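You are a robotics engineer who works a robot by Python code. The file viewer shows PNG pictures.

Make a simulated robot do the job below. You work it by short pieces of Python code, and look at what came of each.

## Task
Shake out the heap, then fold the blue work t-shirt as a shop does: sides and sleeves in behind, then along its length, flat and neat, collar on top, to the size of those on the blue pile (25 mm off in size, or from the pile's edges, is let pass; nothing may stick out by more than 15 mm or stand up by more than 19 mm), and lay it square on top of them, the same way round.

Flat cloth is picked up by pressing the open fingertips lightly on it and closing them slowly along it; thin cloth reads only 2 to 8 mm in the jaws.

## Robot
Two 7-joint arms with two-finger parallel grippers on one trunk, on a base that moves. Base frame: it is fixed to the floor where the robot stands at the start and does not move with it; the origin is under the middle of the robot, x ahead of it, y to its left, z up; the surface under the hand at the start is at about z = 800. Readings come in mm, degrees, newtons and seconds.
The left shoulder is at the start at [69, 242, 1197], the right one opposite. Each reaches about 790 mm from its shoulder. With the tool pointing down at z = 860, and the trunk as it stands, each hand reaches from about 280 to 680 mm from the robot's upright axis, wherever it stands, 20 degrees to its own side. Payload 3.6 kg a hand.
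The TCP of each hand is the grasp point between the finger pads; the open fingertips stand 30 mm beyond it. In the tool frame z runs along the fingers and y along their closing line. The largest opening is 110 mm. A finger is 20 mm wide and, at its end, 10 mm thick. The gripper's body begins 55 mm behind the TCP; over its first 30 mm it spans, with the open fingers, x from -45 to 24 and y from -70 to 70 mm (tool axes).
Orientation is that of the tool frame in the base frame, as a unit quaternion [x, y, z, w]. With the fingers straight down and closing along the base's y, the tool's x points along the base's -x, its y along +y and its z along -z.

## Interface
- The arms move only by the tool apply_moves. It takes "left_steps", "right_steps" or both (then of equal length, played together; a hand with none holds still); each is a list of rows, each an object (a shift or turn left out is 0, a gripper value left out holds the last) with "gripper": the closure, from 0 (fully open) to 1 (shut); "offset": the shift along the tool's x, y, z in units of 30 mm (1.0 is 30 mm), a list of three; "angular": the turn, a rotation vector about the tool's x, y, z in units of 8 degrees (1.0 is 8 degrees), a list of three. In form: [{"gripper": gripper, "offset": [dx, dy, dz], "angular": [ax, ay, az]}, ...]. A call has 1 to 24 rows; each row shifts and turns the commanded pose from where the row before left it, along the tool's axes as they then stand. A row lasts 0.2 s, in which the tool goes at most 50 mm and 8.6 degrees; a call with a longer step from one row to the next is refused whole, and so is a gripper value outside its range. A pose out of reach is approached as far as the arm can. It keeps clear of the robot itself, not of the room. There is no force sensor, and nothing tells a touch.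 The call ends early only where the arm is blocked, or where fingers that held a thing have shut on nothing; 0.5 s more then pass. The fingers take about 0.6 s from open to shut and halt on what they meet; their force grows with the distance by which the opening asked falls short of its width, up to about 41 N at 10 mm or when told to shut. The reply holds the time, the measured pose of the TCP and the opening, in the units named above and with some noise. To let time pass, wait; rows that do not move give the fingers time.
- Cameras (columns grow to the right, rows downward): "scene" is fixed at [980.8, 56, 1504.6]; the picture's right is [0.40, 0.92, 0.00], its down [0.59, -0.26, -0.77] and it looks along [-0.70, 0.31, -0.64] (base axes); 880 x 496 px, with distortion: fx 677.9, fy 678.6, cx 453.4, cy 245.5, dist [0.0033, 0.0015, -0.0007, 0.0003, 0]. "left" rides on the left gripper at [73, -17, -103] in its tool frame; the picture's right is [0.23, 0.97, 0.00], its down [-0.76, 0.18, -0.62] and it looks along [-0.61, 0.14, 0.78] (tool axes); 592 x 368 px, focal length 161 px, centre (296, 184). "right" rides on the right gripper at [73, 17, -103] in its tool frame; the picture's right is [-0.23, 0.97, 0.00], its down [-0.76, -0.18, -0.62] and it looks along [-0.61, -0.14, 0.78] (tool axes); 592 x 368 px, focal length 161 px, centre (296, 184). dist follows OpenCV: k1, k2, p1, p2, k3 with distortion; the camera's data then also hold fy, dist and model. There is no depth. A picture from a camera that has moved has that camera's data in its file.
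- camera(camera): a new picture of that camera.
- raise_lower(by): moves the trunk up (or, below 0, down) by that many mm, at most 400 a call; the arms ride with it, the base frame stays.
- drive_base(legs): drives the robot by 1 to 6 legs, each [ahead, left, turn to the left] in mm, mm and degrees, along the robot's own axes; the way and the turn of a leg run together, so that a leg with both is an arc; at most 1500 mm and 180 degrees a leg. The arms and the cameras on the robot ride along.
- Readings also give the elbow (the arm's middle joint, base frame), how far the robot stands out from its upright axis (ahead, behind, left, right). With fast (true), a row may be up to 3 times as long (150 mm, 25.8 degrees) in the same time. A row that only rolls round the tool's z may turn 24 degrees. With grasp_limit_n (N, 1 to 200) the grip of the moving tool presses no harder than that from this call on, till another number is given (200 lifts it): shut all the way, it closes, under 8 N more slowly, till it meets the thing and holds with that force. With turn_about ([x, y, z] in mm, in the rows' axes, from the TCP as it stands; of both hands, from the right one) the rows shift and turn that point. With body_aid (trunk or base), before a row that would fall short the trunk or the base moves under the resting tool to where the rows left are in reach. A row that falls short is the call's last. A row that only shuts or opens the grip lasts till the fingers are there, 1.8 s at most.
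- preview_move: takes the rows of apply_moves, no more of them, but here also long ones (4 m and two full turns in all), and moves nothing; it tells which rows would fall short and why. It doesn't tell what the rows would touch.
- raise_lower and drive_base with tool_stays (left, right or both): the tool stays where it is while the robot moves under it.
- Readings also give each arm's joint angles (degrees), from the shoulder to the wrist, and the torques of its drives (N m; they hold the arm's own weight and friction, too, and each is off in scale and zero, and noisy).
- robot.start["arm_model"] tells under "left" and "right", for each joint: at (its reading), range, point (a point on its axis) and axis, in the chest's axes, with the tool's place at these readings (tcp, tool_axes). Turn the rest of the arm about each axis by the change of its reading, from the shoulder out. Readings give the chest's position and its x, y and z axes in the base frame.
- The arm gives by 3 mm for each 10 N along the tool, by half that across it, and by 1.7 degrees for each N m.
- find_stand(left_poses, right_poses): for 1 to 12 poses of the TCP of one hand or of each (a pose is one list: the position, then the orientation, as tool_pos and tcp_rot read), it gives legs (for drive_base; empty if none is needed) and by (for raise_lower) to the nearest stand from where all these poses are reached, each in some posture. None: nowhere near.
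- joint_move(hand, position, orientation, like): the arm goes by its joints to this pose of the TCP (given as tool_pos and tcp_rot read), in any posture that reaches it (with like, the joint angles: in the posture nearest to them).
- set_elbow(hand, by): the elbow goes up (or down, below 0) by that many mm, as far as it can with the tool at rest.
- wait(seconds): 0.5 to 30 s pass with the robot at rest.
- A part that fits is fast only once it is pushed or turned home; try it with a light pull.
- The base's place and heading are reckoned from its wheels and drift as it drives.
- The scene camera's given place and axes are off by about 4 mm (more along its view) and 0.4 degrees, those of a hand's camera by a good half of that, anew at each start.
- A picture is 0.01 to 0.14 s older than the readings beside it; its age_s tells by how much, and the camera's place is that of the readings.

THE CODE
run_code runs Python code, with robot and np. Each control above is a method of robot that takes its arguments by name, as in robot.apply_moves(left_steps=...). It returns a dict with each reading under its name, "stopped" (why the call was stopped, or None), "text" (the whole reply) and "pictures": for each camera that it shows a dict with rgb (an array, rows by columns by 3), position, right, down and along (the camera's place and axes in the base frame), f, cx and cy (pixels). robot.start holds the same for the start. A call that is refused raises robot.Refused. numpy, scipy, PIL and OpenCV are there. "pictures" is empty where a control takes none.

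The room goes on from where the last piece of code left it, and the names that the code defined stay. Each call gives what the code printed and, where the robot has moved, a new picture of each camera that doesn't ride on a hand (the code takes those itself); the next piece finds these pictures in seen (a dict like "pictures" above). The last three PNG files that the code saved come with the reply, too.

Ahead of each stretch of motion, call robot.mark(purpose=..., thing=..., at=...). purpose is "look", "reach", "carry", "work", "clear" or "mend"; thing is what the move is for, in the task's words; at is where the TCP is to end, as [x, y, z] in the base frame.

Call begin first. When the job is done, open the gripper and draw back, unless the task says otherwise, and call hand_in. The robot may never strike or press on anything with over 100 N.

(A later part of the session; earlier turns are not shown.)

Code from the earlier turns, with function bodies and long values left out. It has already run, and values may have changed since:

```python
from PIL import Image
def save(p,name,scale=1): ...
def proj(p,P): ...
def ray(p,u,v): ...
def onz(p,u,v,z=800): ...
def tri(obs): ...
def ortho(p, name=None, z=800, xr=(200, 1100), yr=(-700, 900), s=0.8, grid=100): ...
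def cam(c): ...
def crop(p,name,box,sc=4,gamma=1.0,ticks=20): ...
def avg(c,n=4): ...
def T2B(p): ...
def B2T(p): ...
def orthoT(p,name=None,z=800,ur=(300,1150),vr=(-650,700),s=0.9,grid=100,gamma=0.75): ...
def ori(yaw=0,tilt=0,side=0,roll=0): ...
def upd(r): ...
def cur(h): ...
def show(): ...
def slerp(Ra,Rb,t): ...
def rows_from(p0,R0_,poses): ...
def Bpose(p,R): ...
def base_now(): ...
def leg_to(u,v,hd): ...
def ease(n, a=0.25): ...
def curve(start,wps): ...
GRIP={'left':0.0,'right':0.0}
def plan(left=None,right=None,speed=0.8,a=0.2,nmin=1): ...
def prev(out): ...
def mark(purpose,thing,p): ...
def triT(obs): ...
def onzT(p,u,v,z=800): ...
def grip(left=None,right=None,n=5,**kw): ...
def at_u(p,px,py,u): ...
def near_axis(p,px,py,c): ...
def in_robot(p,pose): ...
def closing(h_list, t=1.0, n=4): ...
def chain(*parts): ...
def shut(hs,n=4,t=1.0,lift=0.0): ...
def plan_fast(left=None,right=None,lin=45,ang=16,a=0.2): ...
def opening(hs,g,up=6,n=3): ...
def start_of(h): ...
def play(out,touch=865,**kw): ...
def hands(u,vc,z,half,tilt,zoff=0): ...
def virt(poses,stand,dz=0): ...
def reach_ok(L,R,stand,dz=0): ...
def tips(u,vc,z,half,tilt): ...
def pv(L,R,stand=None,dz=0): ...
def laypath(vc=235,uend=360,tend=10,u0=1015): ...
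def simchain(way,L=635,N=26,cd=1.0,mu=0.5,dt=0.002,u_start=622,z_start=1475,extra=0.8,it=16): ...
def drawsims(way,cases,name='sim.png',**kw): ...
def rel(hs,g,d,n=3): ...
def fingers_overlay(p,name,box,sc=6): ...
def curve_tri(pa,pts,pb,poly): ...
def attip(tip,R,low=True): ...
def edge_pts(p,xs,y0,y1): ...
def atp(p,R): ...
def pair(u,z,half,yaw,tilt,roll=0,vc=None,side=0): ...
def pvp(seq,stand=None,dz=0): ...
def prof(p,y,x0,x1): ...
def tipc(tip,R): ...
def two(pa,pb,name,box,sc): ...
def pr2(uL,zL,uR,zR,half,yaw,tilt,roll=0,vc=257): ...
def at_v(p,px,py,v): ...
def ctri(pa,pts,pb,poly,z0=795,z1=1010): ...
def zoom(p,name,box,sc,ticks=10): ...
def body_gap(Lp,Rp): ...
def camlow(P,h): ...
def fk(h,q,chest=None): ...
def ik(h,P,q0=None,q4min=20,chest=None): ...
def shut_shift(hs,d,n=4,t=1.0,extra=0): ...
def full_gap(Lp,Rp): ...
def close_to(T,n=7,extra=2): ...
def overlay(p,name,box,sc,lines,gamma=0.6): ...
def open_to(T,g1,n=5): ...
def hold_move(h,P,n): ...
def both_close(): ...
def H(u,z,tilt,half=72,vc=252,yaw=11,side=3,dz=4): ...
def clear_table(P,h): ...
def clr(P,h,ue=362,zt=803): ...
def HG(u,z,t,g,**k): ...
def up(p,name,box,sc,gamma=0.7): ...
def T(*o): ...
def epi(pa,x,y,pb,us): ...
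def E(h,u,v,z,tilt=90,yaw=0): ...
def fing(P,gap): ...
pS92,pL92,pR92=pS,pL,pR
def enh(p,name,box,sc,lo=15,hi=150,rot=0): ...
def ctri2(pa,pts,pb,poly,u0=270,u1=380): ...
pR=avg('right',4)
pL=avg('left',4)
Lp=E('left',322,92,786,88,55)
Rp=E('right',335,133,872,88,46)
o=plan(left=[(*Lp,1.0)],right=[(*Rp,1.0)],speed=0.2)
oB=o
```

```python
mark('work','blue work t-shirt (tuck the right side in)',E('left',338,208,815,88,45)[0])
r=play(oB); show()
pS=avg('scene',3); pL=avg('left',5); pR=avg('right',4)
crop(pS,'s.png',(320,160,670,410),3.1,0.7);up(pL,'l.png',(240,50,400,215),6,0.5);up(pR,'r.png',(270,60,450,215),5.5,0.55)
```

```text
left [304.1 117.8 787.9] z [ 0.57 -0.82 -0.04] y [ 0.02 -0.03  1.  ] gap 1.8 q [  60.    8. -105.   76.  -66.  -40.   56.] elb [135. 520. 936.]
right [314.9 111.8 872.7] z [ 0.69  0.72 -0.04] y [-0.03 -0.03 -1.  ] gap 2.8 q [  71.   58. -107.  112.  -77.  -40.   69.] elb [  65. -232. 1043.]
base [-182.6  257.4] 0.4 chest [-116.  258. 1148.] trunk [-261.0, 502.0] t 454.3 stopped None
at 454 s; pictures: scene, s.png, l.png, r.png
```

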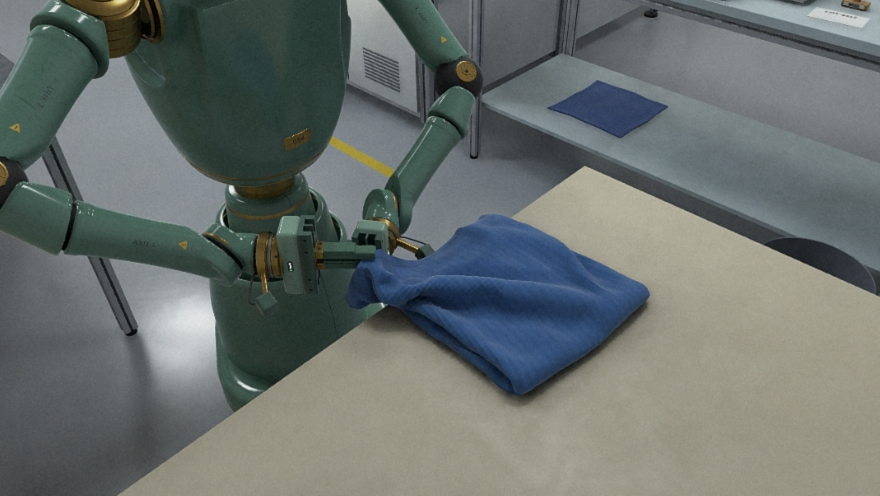

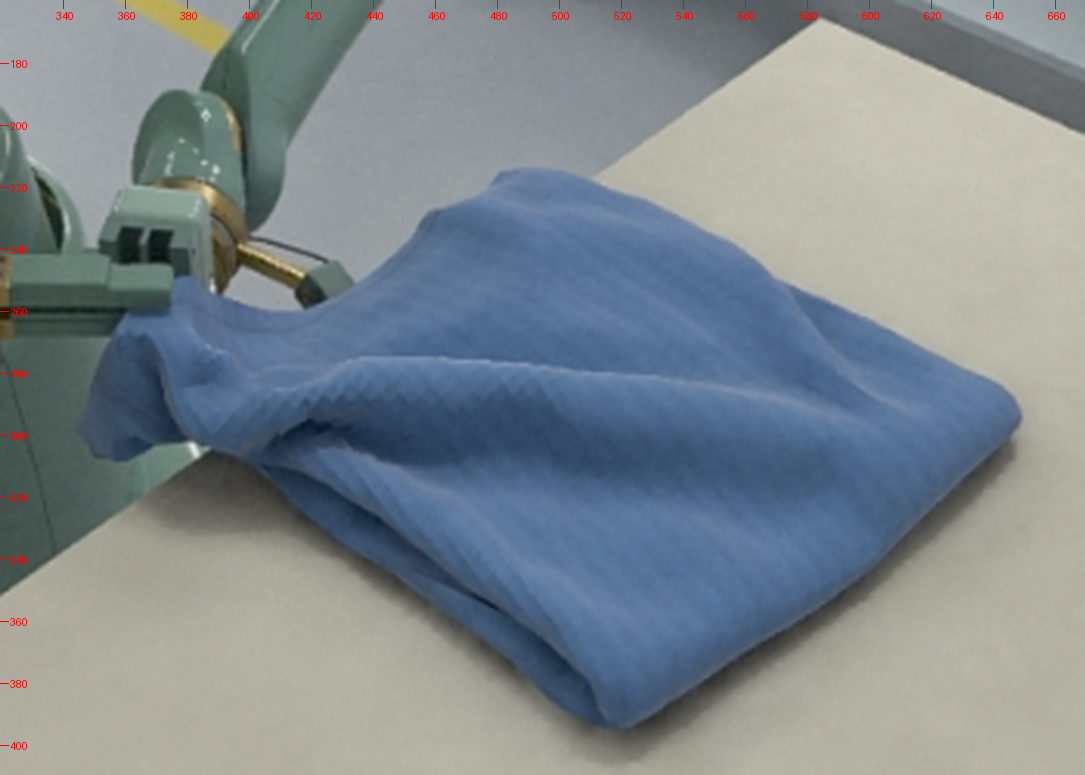

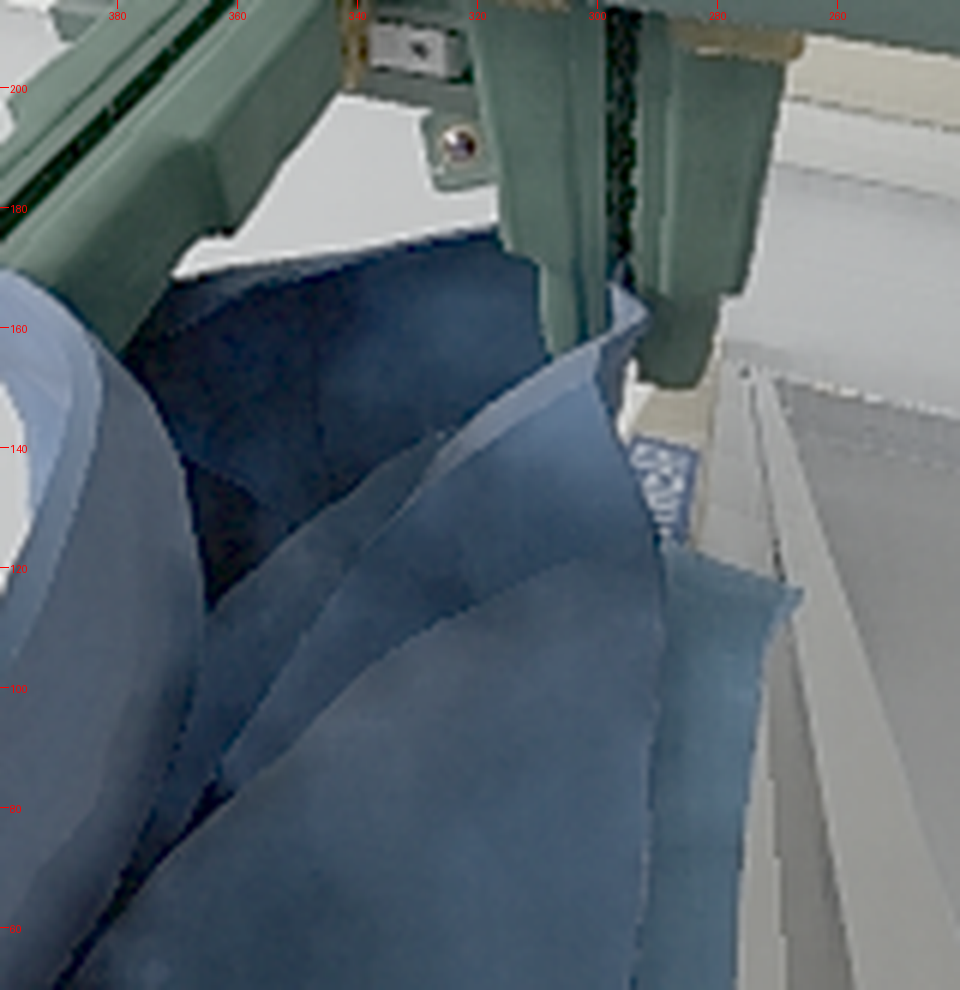

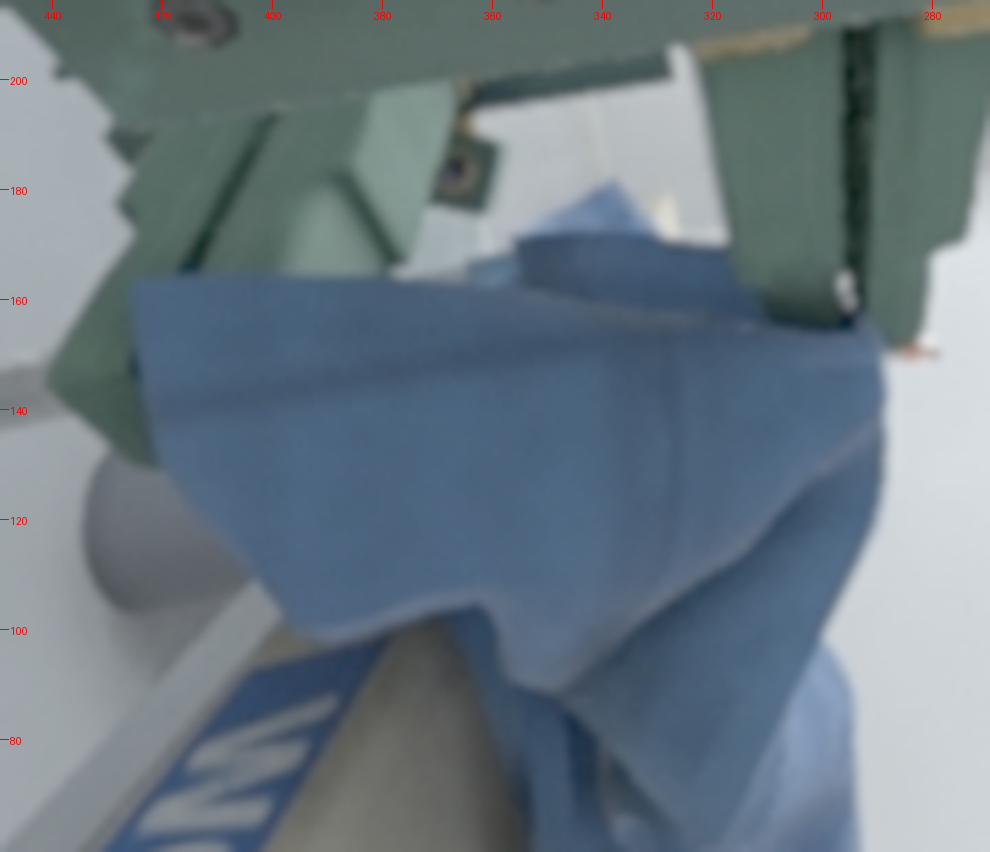

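```python
pL=avg('left',10); pL96=pL
enh(pL,'l.png',(270,0,450,185),5.5,12,130,1)
print(B2T(pL['position']).round())
for px in [(300,153),(326,138),(345,112),(363,85),(375,68),(390,50),(289,125),(289,100),(294,52),(320,118),(350,98),(365,113)]:
    d=B2T(ray(pL,*px)); o=B2T(pL['position'])
    print(px,[at_u(pL,*px,u).tolist() for u in(325,340,355,370,385,400)])
```

```text
[305. 245. 775.]
(300, 153) [[325.0, 103.0, 789.0], [340.0, -1.0, 800.0], [355.0, -105.0, 811.0], [370.0, -209.0, 821.0], [385.0, -313.0, 832.0], [400.0, -417.0, 842.0]]
(326, 138) [[325.0, 169.0, 793.0], [340.0, 114.0, 807.0], [355.0, 59.0, 820.0], [370.0, 4.0, 833.0], [385.0, -52.0, 847.0], [400.0, -107.0, 860.0]]
(345, 112) [[325.0, 200.0, 790.0], [340.0, 167.0, 800.0], [355.0, 134.0, 811.0], [370.0, 101.0, 822.0], [385.0, 68.0, 832.0], [400.0, 35.0, 843.0]]
(363, 85) [[325.0, 213.0, 788.0], [340.0, 190.0, 797.0], [355.0, 166.0, 806.0], [370.0, 143.0, 816.0], [385.0, 120.0, 825.0], [400.0, 96.0, 834.0]]
(375, 68) [[325.0, 218.0, 787.0], [340.0, 198.0, 796.0], [355.0, 179.0, 805.0], [370.0, 159.0, 814.0], [385.0, 139.0, 822.0], [400.0, 120.0, 831.0]]
(390, 50) [[325.0, 222.0, 787.0], [340.0, 205.0, 796.0], [355.0, 188.0, 804.0], [370.0, 172.0, 813.0], [385.0, 155.0, 822.0], [400.0, 138.0, 830.0]]
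(289, 125) [[325.0, 175.0, 775.0], [340.0, 124.0, 775.0], [355.0, 73.0, 775.0], [370.0, 22.0, 775.0], [385.0, -30.0, 775.0], [400.0, -81.0, 775.0]]
(289, 100) [[325.0, 198.0, 774.0], [340.0, 163.0, 773.0], [355.0, 129.0, 771.0], [370.0, 95.0, 770.0], [385.0, 60.0, 769.0], [400.0, 26.0, 768.0]]
(294, 52) [[325.0, 216.0, 773.0], [340.0, 195.0, 772.0], [355.0, 174.0, 771.0], [370.0, 153.0, 770.0], [385.0, 132.0, 768.0], [400.0, 111.0, 767.0]]
(320, 118) [[325.0, 191.0, 785.0], [340.0, 152.0, 792.0], [355.0, 112.0, 799.0], [370.0, 73.0, 805.0], [385.0, 33.0, 812.0], [400.0, -6.0, 819.0]]
(350, 98) [[325.0, 207.0, 788.0], [340.0, 180.0, 797.0], [355.0, 152.0, 806.0], [370.0, 125.0, 815.0], [385.0, 97.0, 824.0], [400.0, 70.0, 834.0]]
(365, 113) [[325.0, 202.0, 794.0], [340.0, 171.0, 808.0], [355.0, 140.0, 822.0], [370.0, 109.0, 837.0], [385.0, 78.0, 851.0], [400.0, 47.0, 865.0]]
at 454 s; pictures: l.png
```

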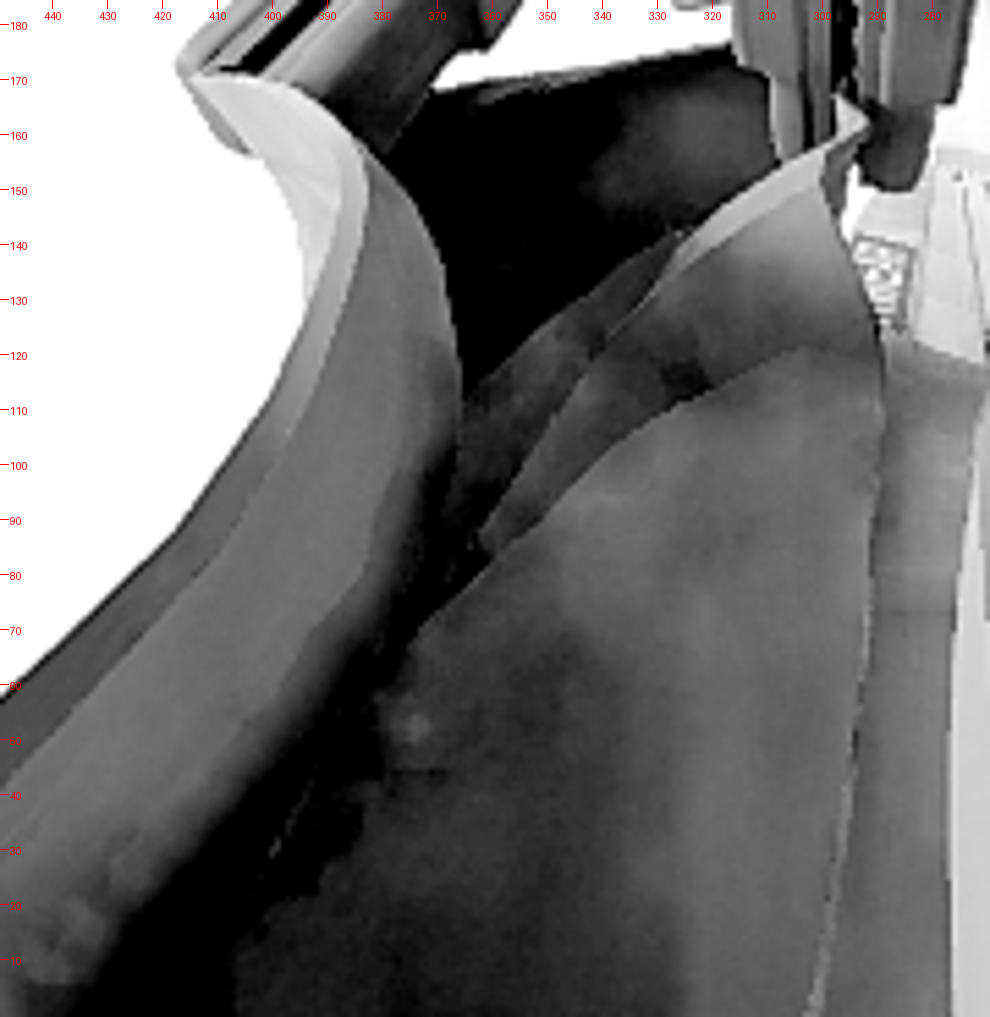

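```python
WL=[E('left',324,106,766,88,53),E('left',328,146,757,88,47),E('left',328,182,762,88,42)]
WR=[E('right',333,127,856,88,44),E('right',330,122,838,88,40),E('right',330,121,828,88,36)]
o=plan(left=[(*w,1.0) for w in WL],right=[(*w,1.0) for w in WR],speed=0.27)
g=[full_gap(a,b) for a,b in zip(o['left'],o['right'])]
print(len(o['left']),prev(o)[:200],g,[clr(w,'left') for w in WL])
if min(g)>=22:
    r=play(o); show()
    pS=avg('scene',3); pL=avg('left',5); pR=avg('right',4)
    crop(pS,'s.png',(320,160,670,410),3.1,0.7);up(pL,'l.png',(240,50,400,215),6,0.5);up(pR,'r.png',(270,60,450,215),5.5,0.55)
```

```text
8 every row is in reach [34.0, 41.0, 45.0, 50.0, 57.0, 63.0, 68.0, 70.0] [{'body': 57, 'cam': 24, 'fing': 21}, {'body': 61, 'cam': 35, 'fing': 14}, {'body': 68, 'cam': 48, 'fing': 15}]
left [305.4 202.7 764.7] z [ 0.74 -0.67 -0.03] y [ 0.02 -0.02  1.  ] gap 1.8 q [  53.   19. -100.   83.  -61.  -50.   50.] elb [102. 574. 914.]
right [305.2 103.3 828.4] z [ 0.81  0.59 -0.03] y [-0.03 -0.02 -1.  ] gap 3.1 q [  60.   55. -104.  109.  -66.  -52.   61.] elb [  55. -220. 1007.]
base [-182.6  257.4] 0.4 chest [-116.  258. 1148.] trunk [-261.0, 502.0] t 456.4 stopped None
at 457 s; pictures: scene, s.png, l.png, r.png
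```

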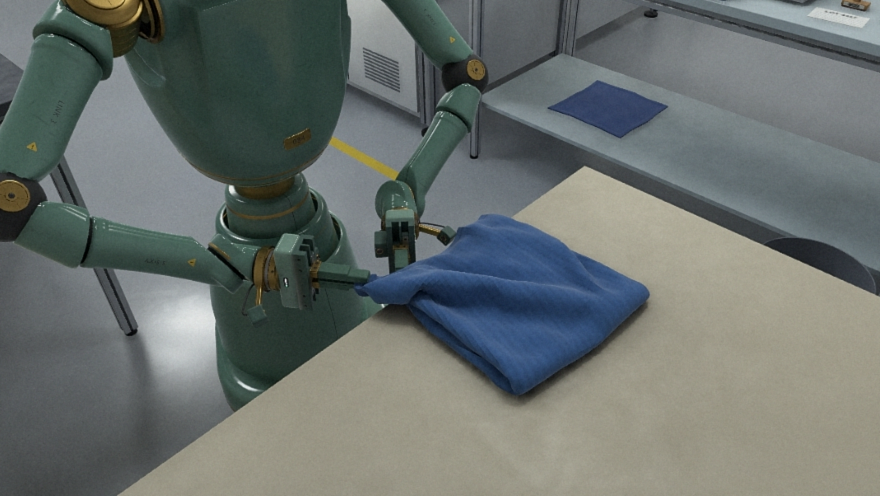

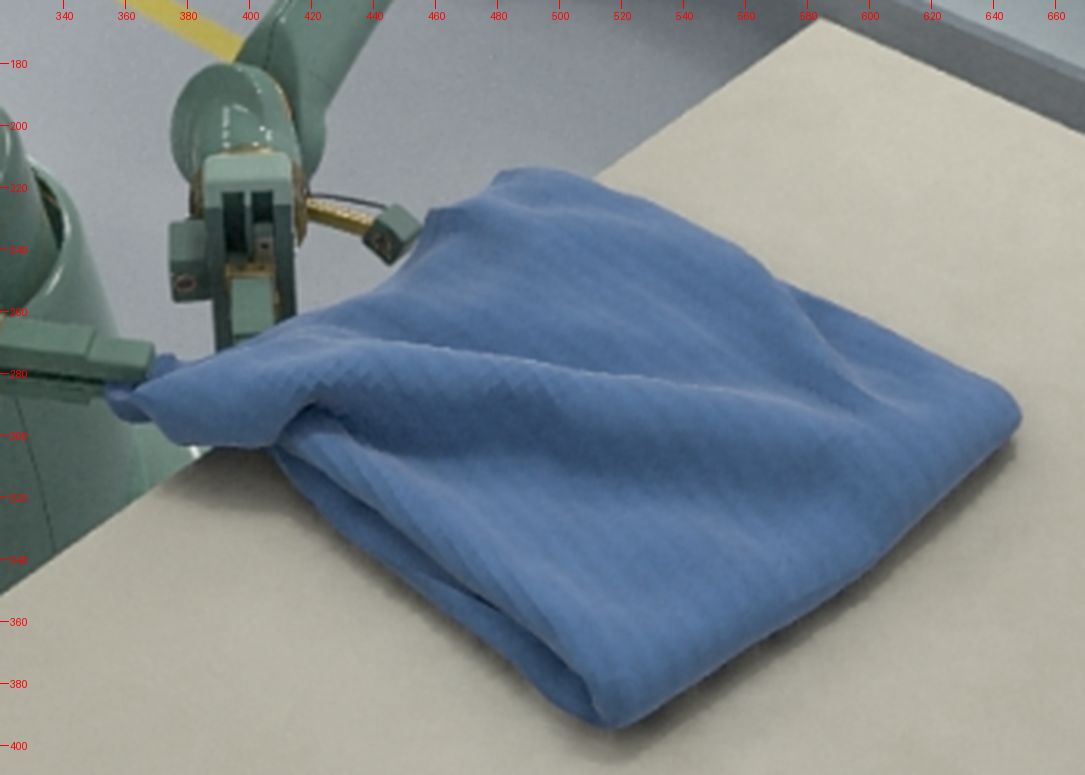

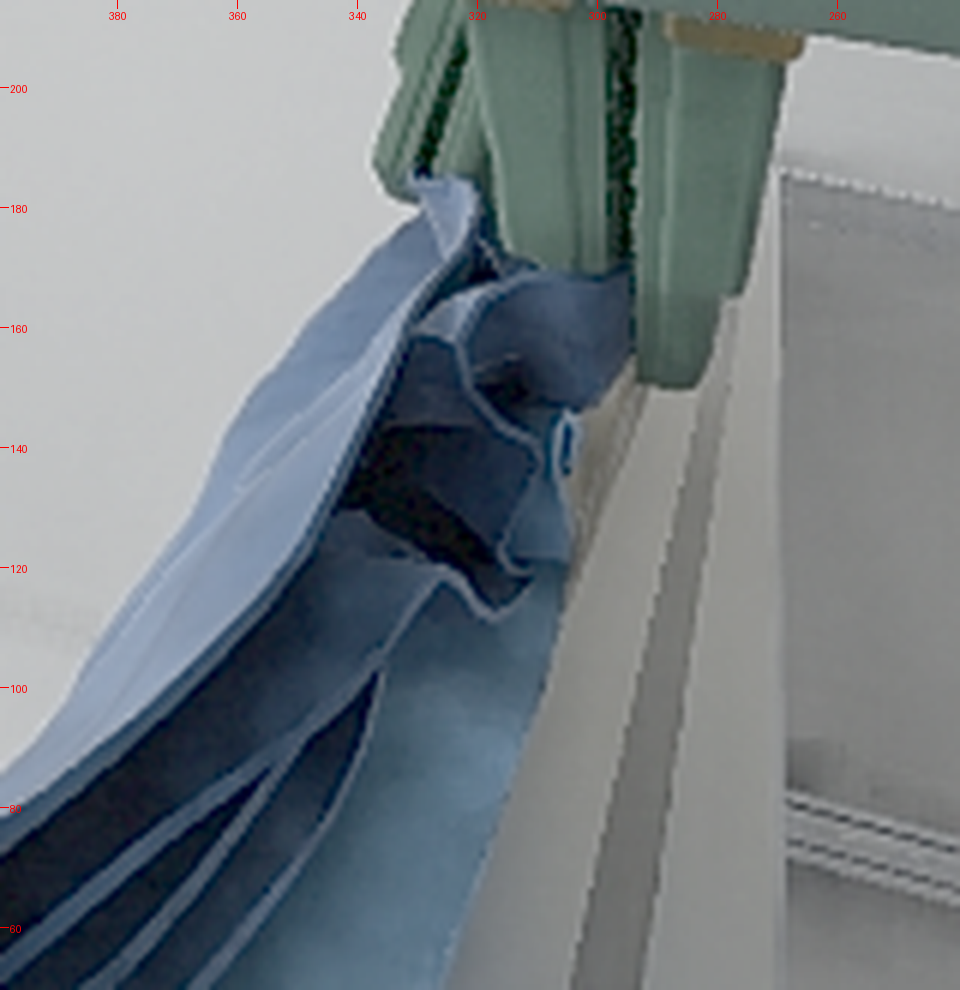

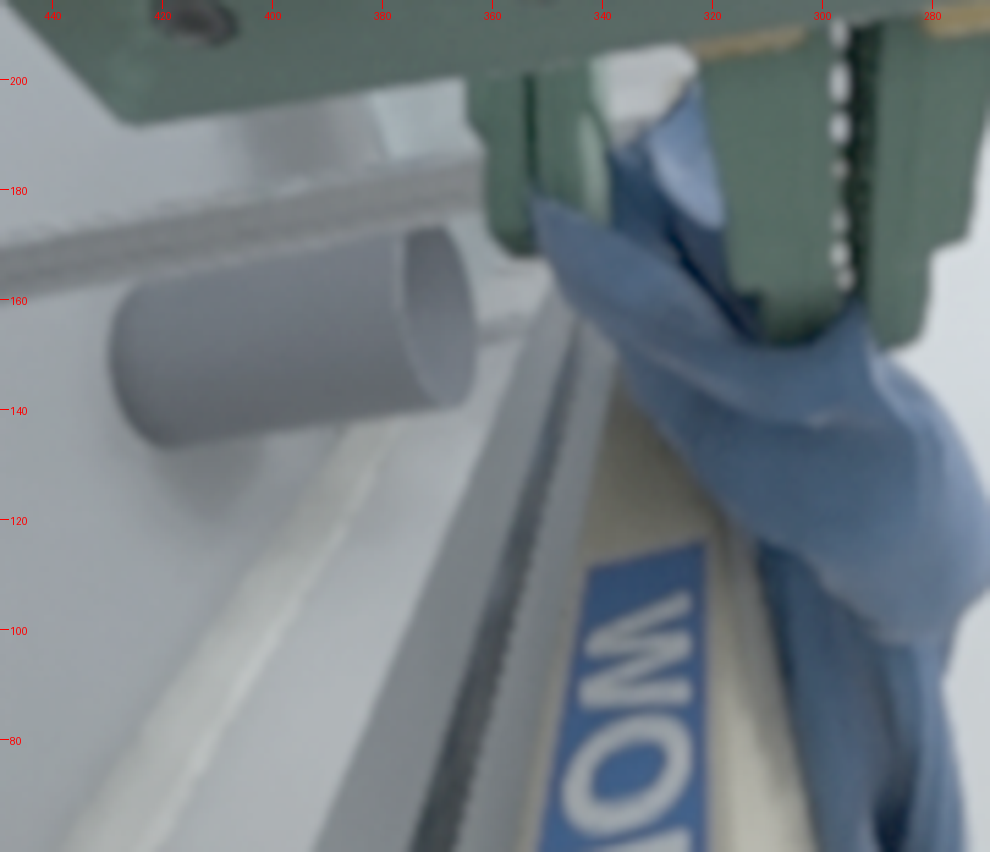

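```python
def ER(h,u,v,z,tilt,yaw,roll):
    """as E, with extra roll (deg): positive brings the camera from outward to on top"""
    R=ori(-yaw,tilt,0,-90-roll) if h=='left' else ori(yaw,tilt,0,90+roll)
    return tipc((u,v,z),R)
print([ (j['at'],j['range']) for j in robot.start['arm_model']['left']['joints']] if 'joints' in robot.start['arm_model']['left'] else robot.start['arm_model']['left'].keys())
Rp=E('right',330,121,830,88,36)
for roll in(45,90,120):
    Lp=ER('left',330,190,785,88,35,roll); print(roll,Lp[1][:,0].round(2),full_gap(Lp,Rp),clr(Lp,'left'),pv([ER('left',330,186,772,88,38,roll/2),Lp],[Rp,Rp])[:200])
```

```text
dict_keys(['at', 'range', 'point', 'axis', 'slides', 'tcp', 'tool_axes'])
45 [0.43 0.57 0.71] 50.0 {'body': 52, 'cam': 64, 'fing': 10} every row is in reach
90 [ 0.03 -0.02  1.  ] 61.0 {'body': 49, 'cam': 98, 'fing': 12} every row is in reach
120 [-0.26 -0.43  0.87] 66.0 {'body': 42, 'cam': 118, 'fing': 15} every row is in reach
at 457 s; pictures: scene
```

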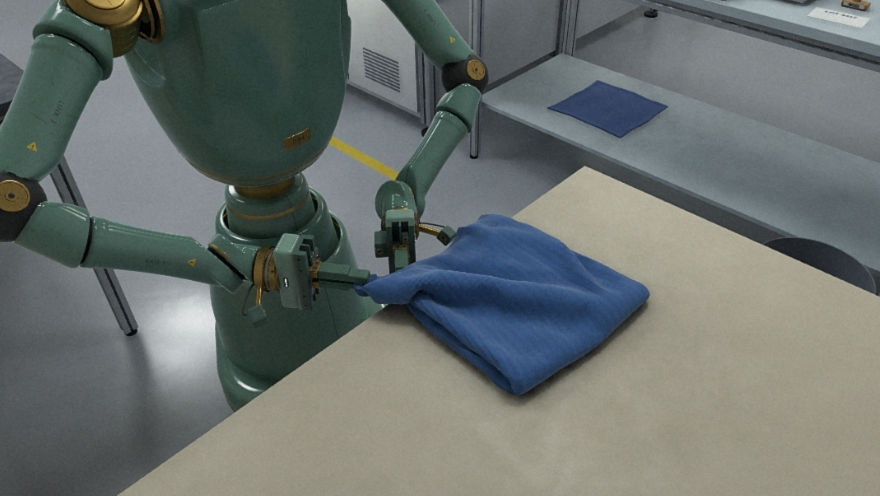

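```python
WL=[ER('left',330,182,766,88,38,55),ER('left',332,188,772,88,32,112)]
o=plan(left=[(*w,1.0) for w in WL],right=[(*E('right',330,129,820,88,36),1.0)],speed=0.95)
g=[full_gap(a,b) for a,b in zip(o['left'],o['right'])]
print(len(o['left']),prev(o)[:200],min(g))
r=play(o); show()
pS=avg('scene',3); pL=avg('left',5); pR=avg('right',4)
crop(pS,'s.png',(320,160,670,410),3.1,0.7);up(pL,'l.png',(190,50,400,215),5,0.5);up(pR,'r.png',(270,80,410,215),6.5,0.5)
```

```text
17 every row is in reach 46.0
left [305.9 203.5 774.1] z [ 0.85 -0.53 -0.04] y [-0.5  -0.78 -0.38] gap 1.8 q [  64.   12. -118.   86.  -31.  -78.  -56.] elb [143. 541. 948.]
right [306.  112.3 820.1] z [ 0.81  0.59 -0.03] y [-0.03 -0.02 -1.  ] gap 3.1 q [  59.   53. -103.  107.  -66.  -53.   61.] elb [  59. -213.  999.]
base [-182.6  257.4] 0.4 chest [-116.  258. 1148.] trunk [-261.0, 502.0] t 460.4 stopped None
at 461 s; pictures: scene, s.png, l.png, r.png
```

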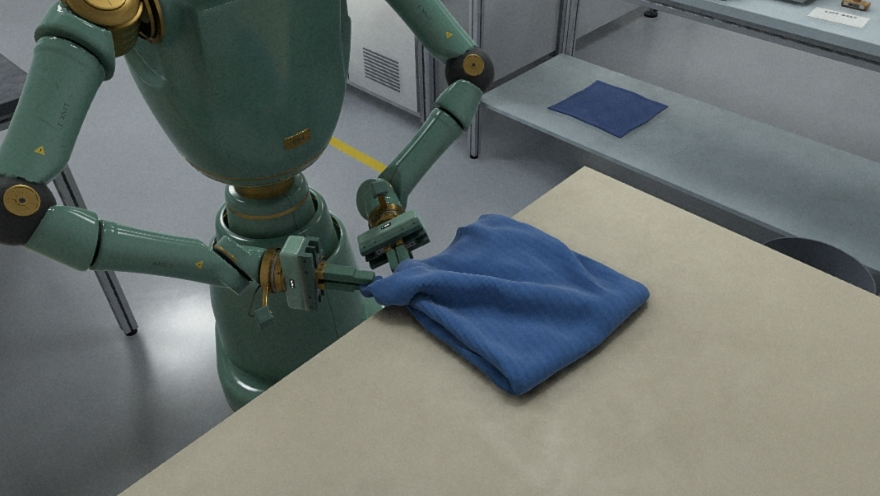

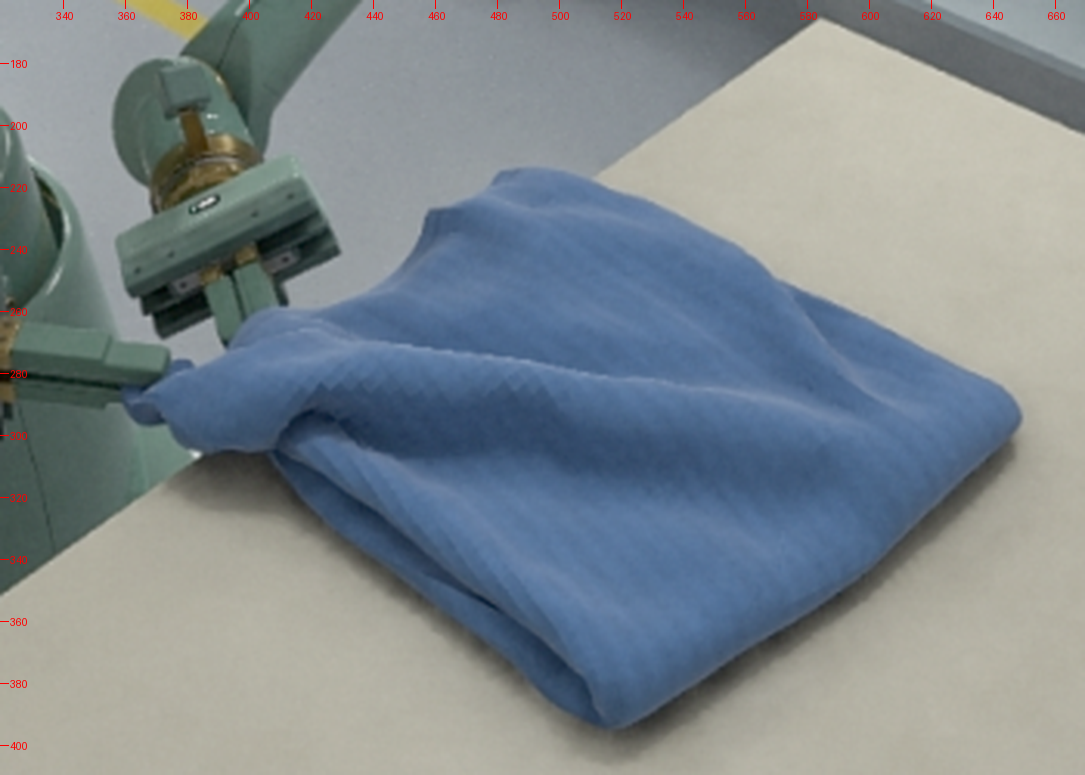

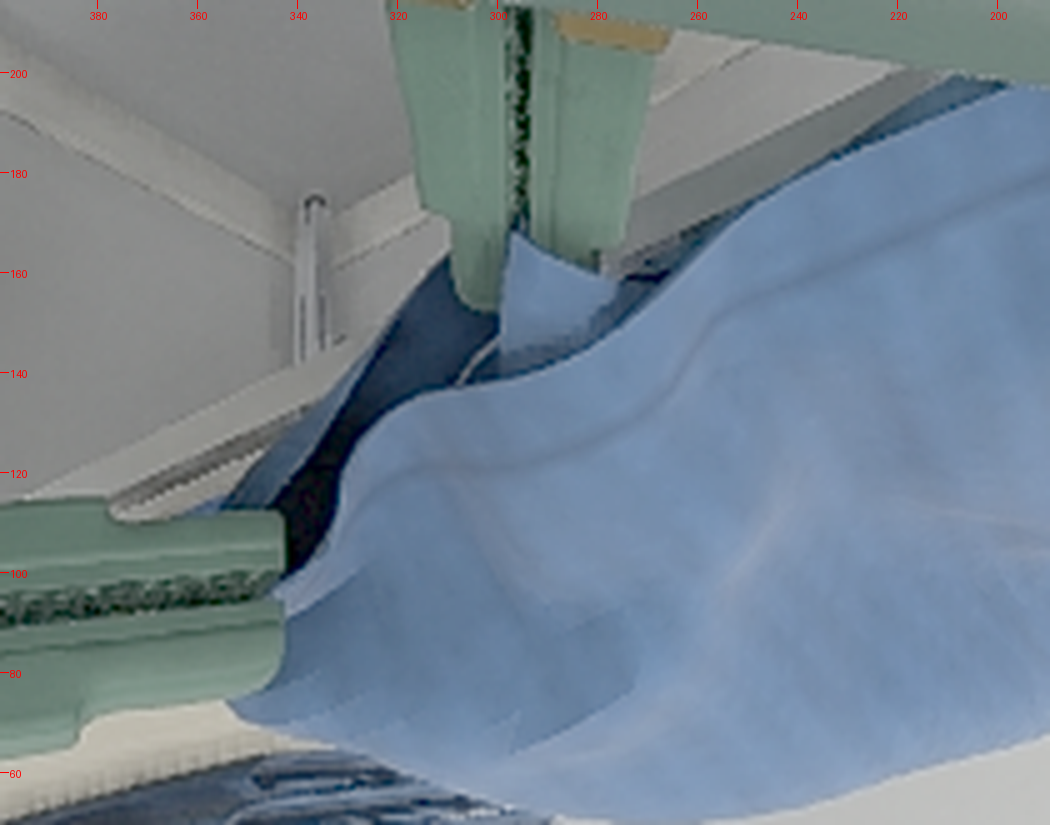

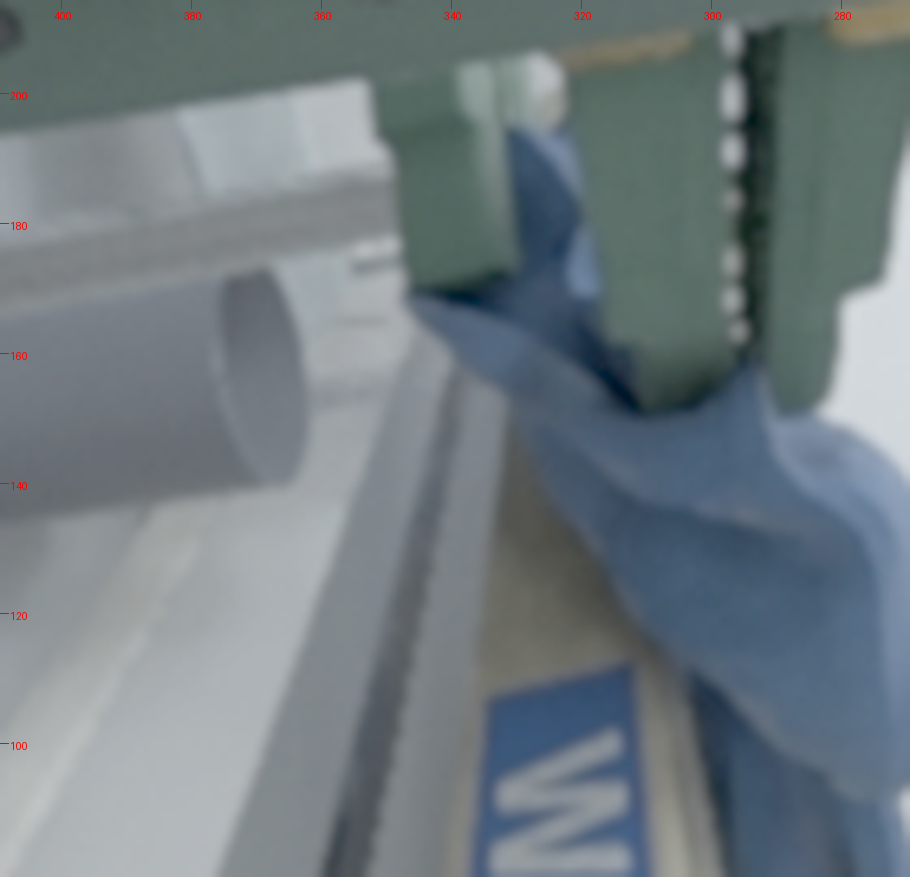

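```python
WL=[ER('left',332,193,785,88,37,56),ER('left',340,200,810,88,42,0)]
o=plan(left=[(*w,1.0) for w in WL],right=[(*E('right',333,122,848,88,36),1.0)],speed=0.95)
g=[full_gap(a,b) for a,b in zip(o['left'],o['right'])]
print(len(o['left']),prev(o)[:200],min(g))
r=play(o); show()
pS=avg('scene',3); pL=avg('left',6); pR=avg('right',5)
pS97,pL97,pR97=pS,pL,pR
crop(pS,'s.png',(320,160,670,410),3.1,0.7);up(pL,'l.png',(220,40,380,215),6,0.5);up(pR,'r.png',(270,80,410,215),6.5,0.5)
```

```text
17 every row is in reach 47.0
left [317.8 220.2 812.1] z [ 0.74 -0.67 -0.03] y [ 0.02 -0.03  1.  ] gap 1.8 q [ 56.  25. -97.  94. -53. -47.  40.] elb [110. 606. 934.]
right [308.5 106.2 849. ] z [ 0.81  0.59 -0.03] y [-0.03 -0.02 -1.  ] gap 3.1 q [  63.   56. -104.  112.  -62.  -51.   58.] elb [  57. -226. 1017.]
base [-182.6  257.4] 0.4 chest [-116.  258. 1148.] trunk [-261.0, 502.0] t 464.4 stopped None
at 466 s; pictures: scene, s.png, l.png, r.png
```

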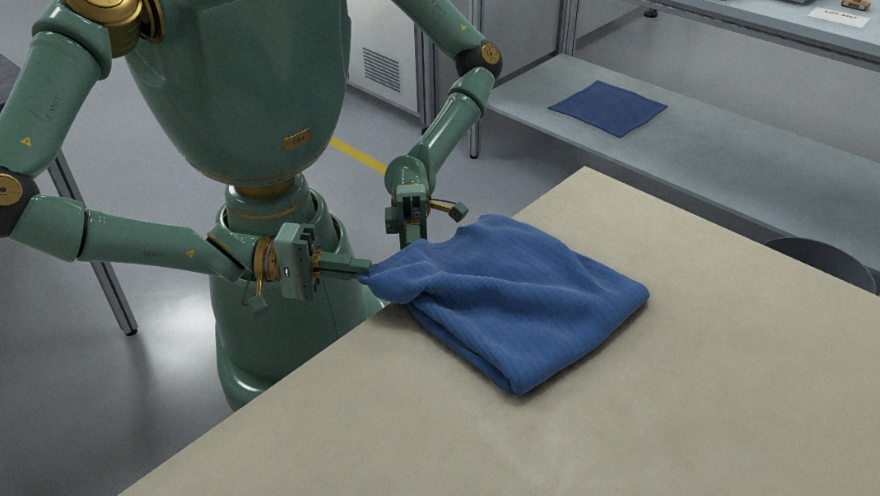

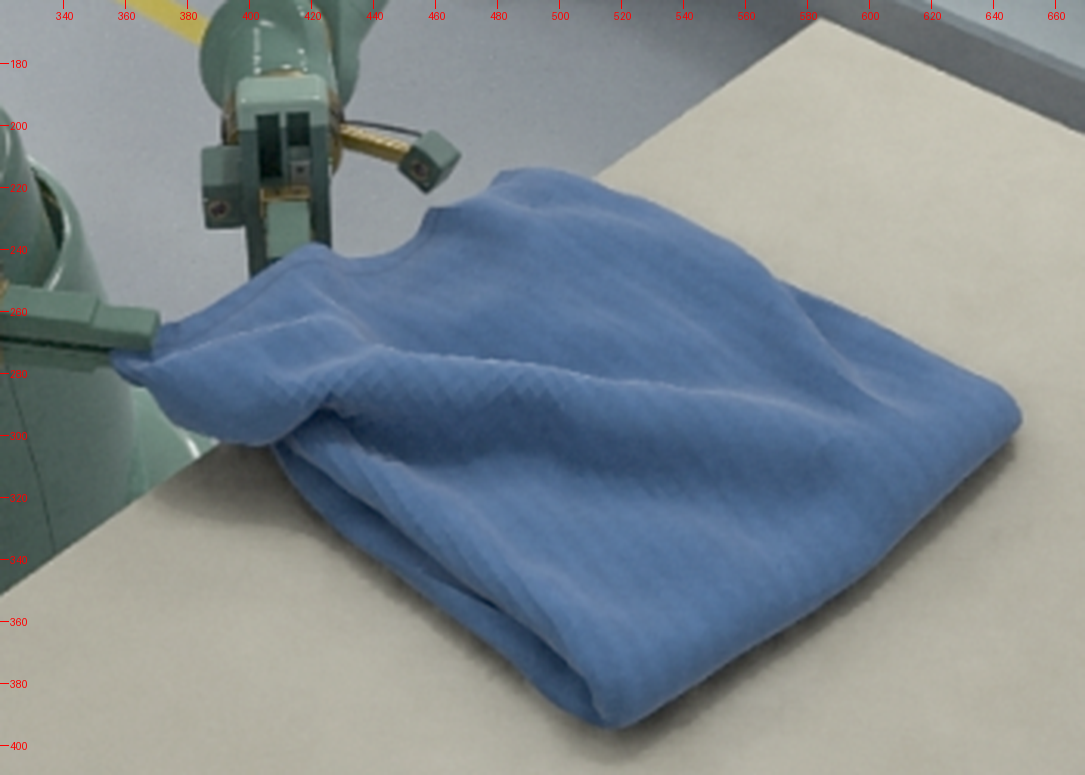

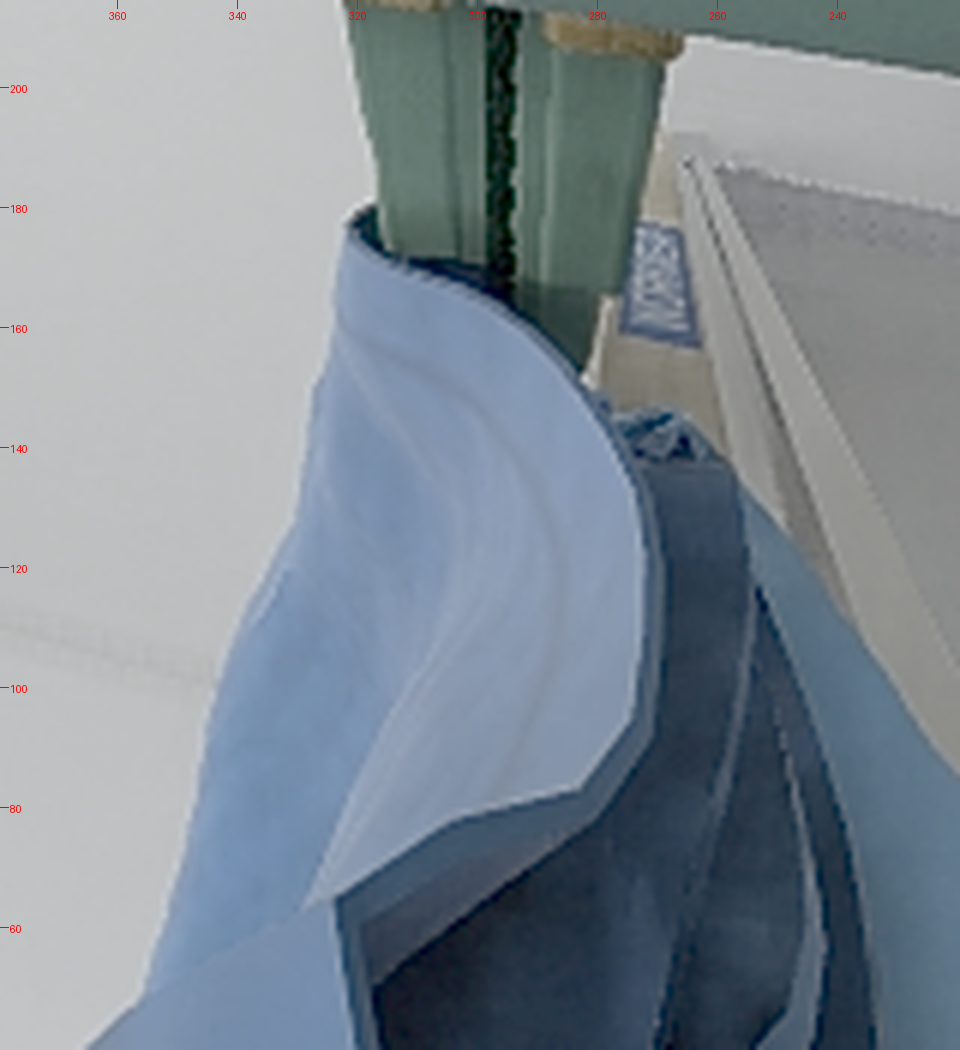

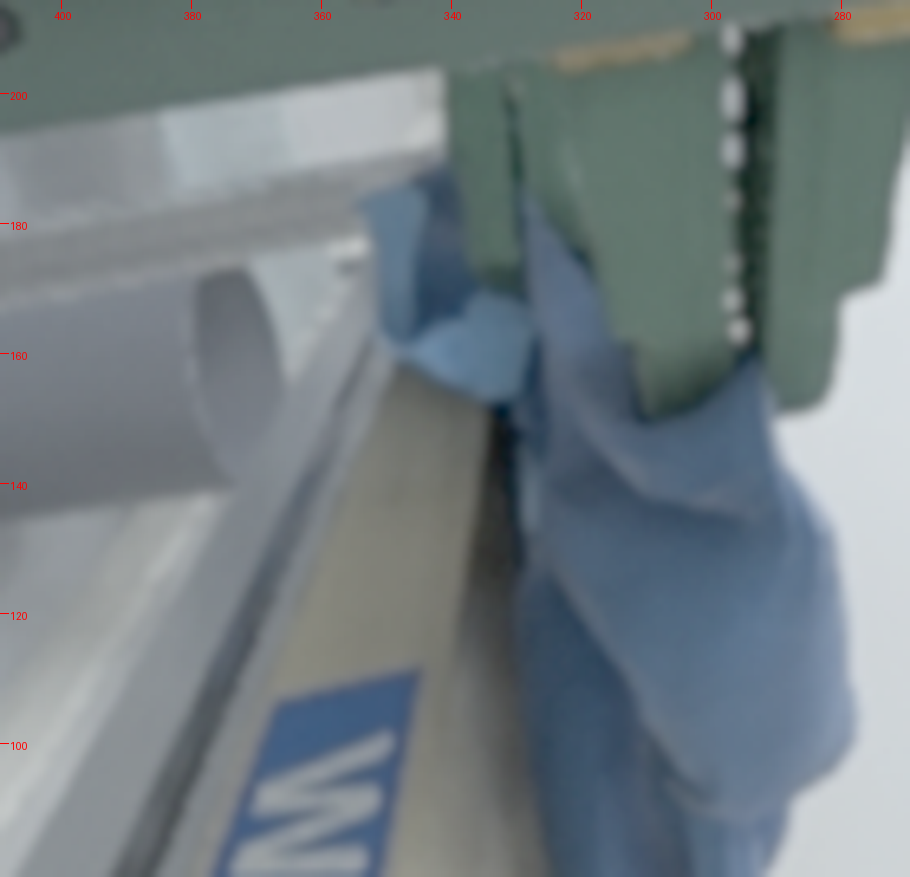

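```python
pS=avg('scene',8); pR=avg('right',10); pL=avg('left',8)
pS97,pL97,pR97=pS,pL,pR
crop(pS,'a.png',(345,250,475,360),4.2,0.5,10); crop(pS92,'b.png',(345,250,475,360),4.2,0.5,10)
a,b=Image.open('a.png'),Image.open('b.png'); im=Image.new('RGB',(a.width*2,a.height)); im.paste(a,(0,0)); im.paste(b,(a.width,0)); im.save('s.png')
up(pR,'r.png',(280,50,370,200),7,0.45); up(pL,'l.png',(235,105,305,175),13,0.5)
for px in [(345,162),(331,153),(337,169),(352,184),(350,165),(330,140),(329,120),(328,90)]:
    print(px,[at_u(pR,*px,u).tolist() for u in(335,350,365,380,400)])
```

```text
(345, 162) [[335.0, 164.0, 798.0], [350.0, 205.0, 789.0], [365.0, 246.0, 780.0], [380.0, 287.0, 772.0], [400.0, 341.0, 760.0]]
(331, 153) [[335.0, 132.0, 815.0], [350.0, 165.0, 810.0], [365.0, 198.0, 806.0], [380.0, 232.0, 801.0], [400.0, 276.0, 795.0]]
(337, 169) [[335.0, 183.0, 805.0], [350.0, 228.0, 799.0], [365.0, 273.0, 792.0], [380.0, 318.0, 785.0], [400.0, 379.0, 775.0]]
(352, 184) [[335.0, 287.0, 770.0], [350.0, 356.0, 755.0], [365.0, 425.0, 740.0], [380.0, 494.0, 724.0], [400.0, 586.0, 704.0]]
(350, 165) [[335.0, 178.0, 790.0], [350.0, 222.0, 780.0], [365.0, 266.0, 769.0], [380.0, 311.0, 759.0], [400.0, 369.0, 745.0]]
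(330, 140) [[335.0, 106.0, 817.0], [350.0, 134.0, 813.0], [365.0, 161.0, 808.0], [380.0, 189.0, 804.0], [400.0, 226.0, 798.0]]
(329, 120) [[335.0, 80.0, 819.0], [350.0, 101.0, 815.0], [365.0, 123.0, 811.0], [380.0, 144.0, 807.0], [400.0, 173.0, 802.0]]
(328, 90) [[335.0, 55.0, 820.0], [350.0, 71.0, 816.0], [365.0, 87.0, 813.0], [380.0, 103.0, 809.0], [400.0, 124.0, 804.0]]
at 466 s; pictures: s.png, r.png, l.png
```

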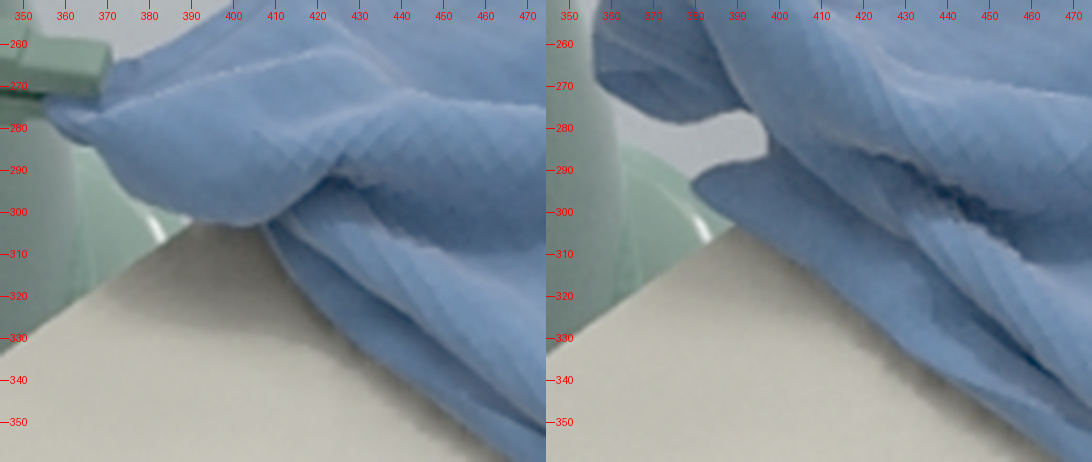

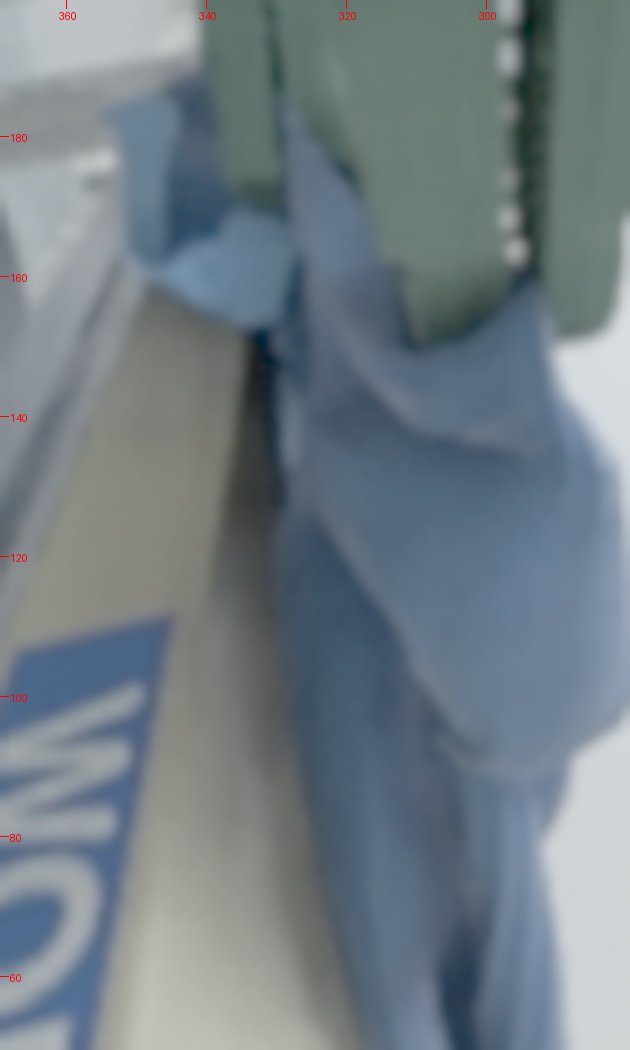

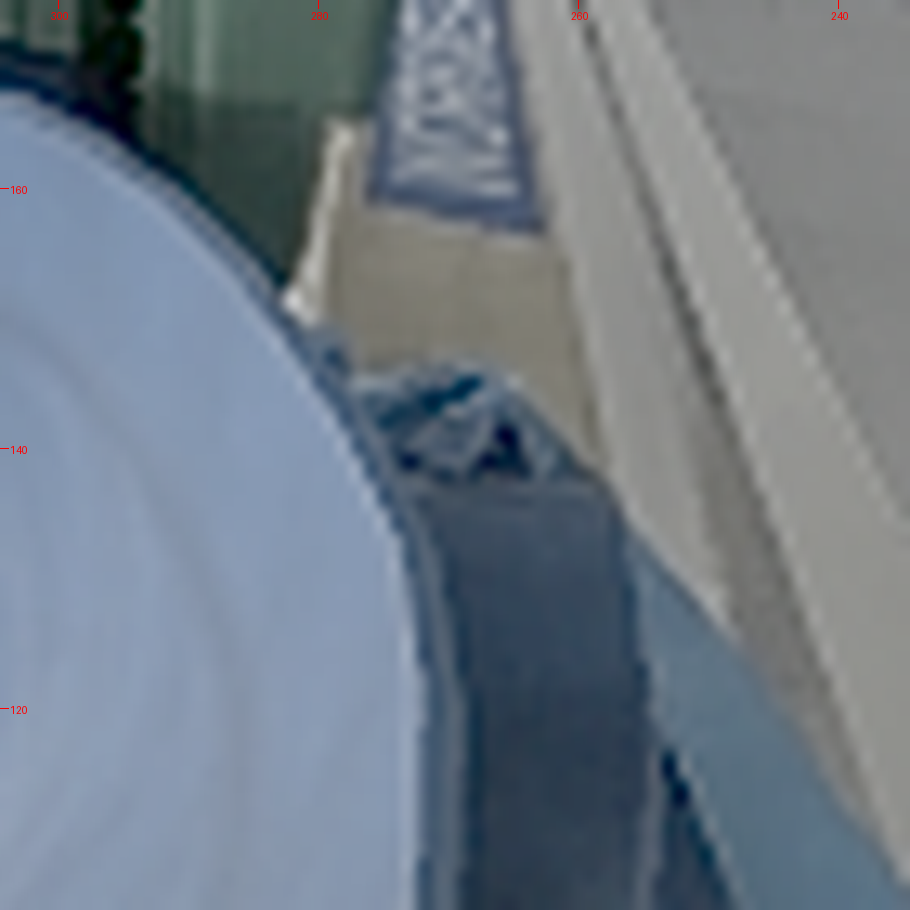

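```python
Lp=E('left',338,212,890,88,42); Rp=E('right',334,136,920,88,36)
mark('mend','blue work t-shirt (lift the hem off the right shoulder)',Rp[0])
o=plan(left=[(*Lp,1.0)],right=[(*Rp,1.0)],speed=0.3)
print(len(o['left']),prev(o)[:200],full_gap(Lp,Rp))
r=play(o); show()
pS=avg('scene',6); pL=avg('left',6); pR=avg('right',8)
pS98,pL98,pR98=pS,pL,pR
crop(pS,'s.png',(335,205,495,345),6.5,0.5,10);up(pL,'l.png',(100,0,380,215),3.8,0.5);up(pR,'r.png',(280,20,480,210),5,0.45)
```

```text
6 every row is in reach 85.0
left [316.2 232.6 892.3] z [ 0.74 -0.67 -0.03] y [ 0.02 -0.03  1.  ] gap 1.8 q [ 63.  31. -95. 110. -35. -50.  26.] elb [124. 637. 970.]
right [310.1 119.  921.2] z [ 0.81  0.59 -0.04] y [-0.03 -0.02 -1.  ] gap 3.1 q [  71.   60. -102.  124.  -47.  -48.   43.] elb [  59. -238. 1048.]
base [-182.6  257.4] 0.4 chest [-116.  258. 1147.] trunk [-261.0, 502.0] t 467.4 stopped None
at 468 s; pictures: scene, s.png, l.png, r.png
```

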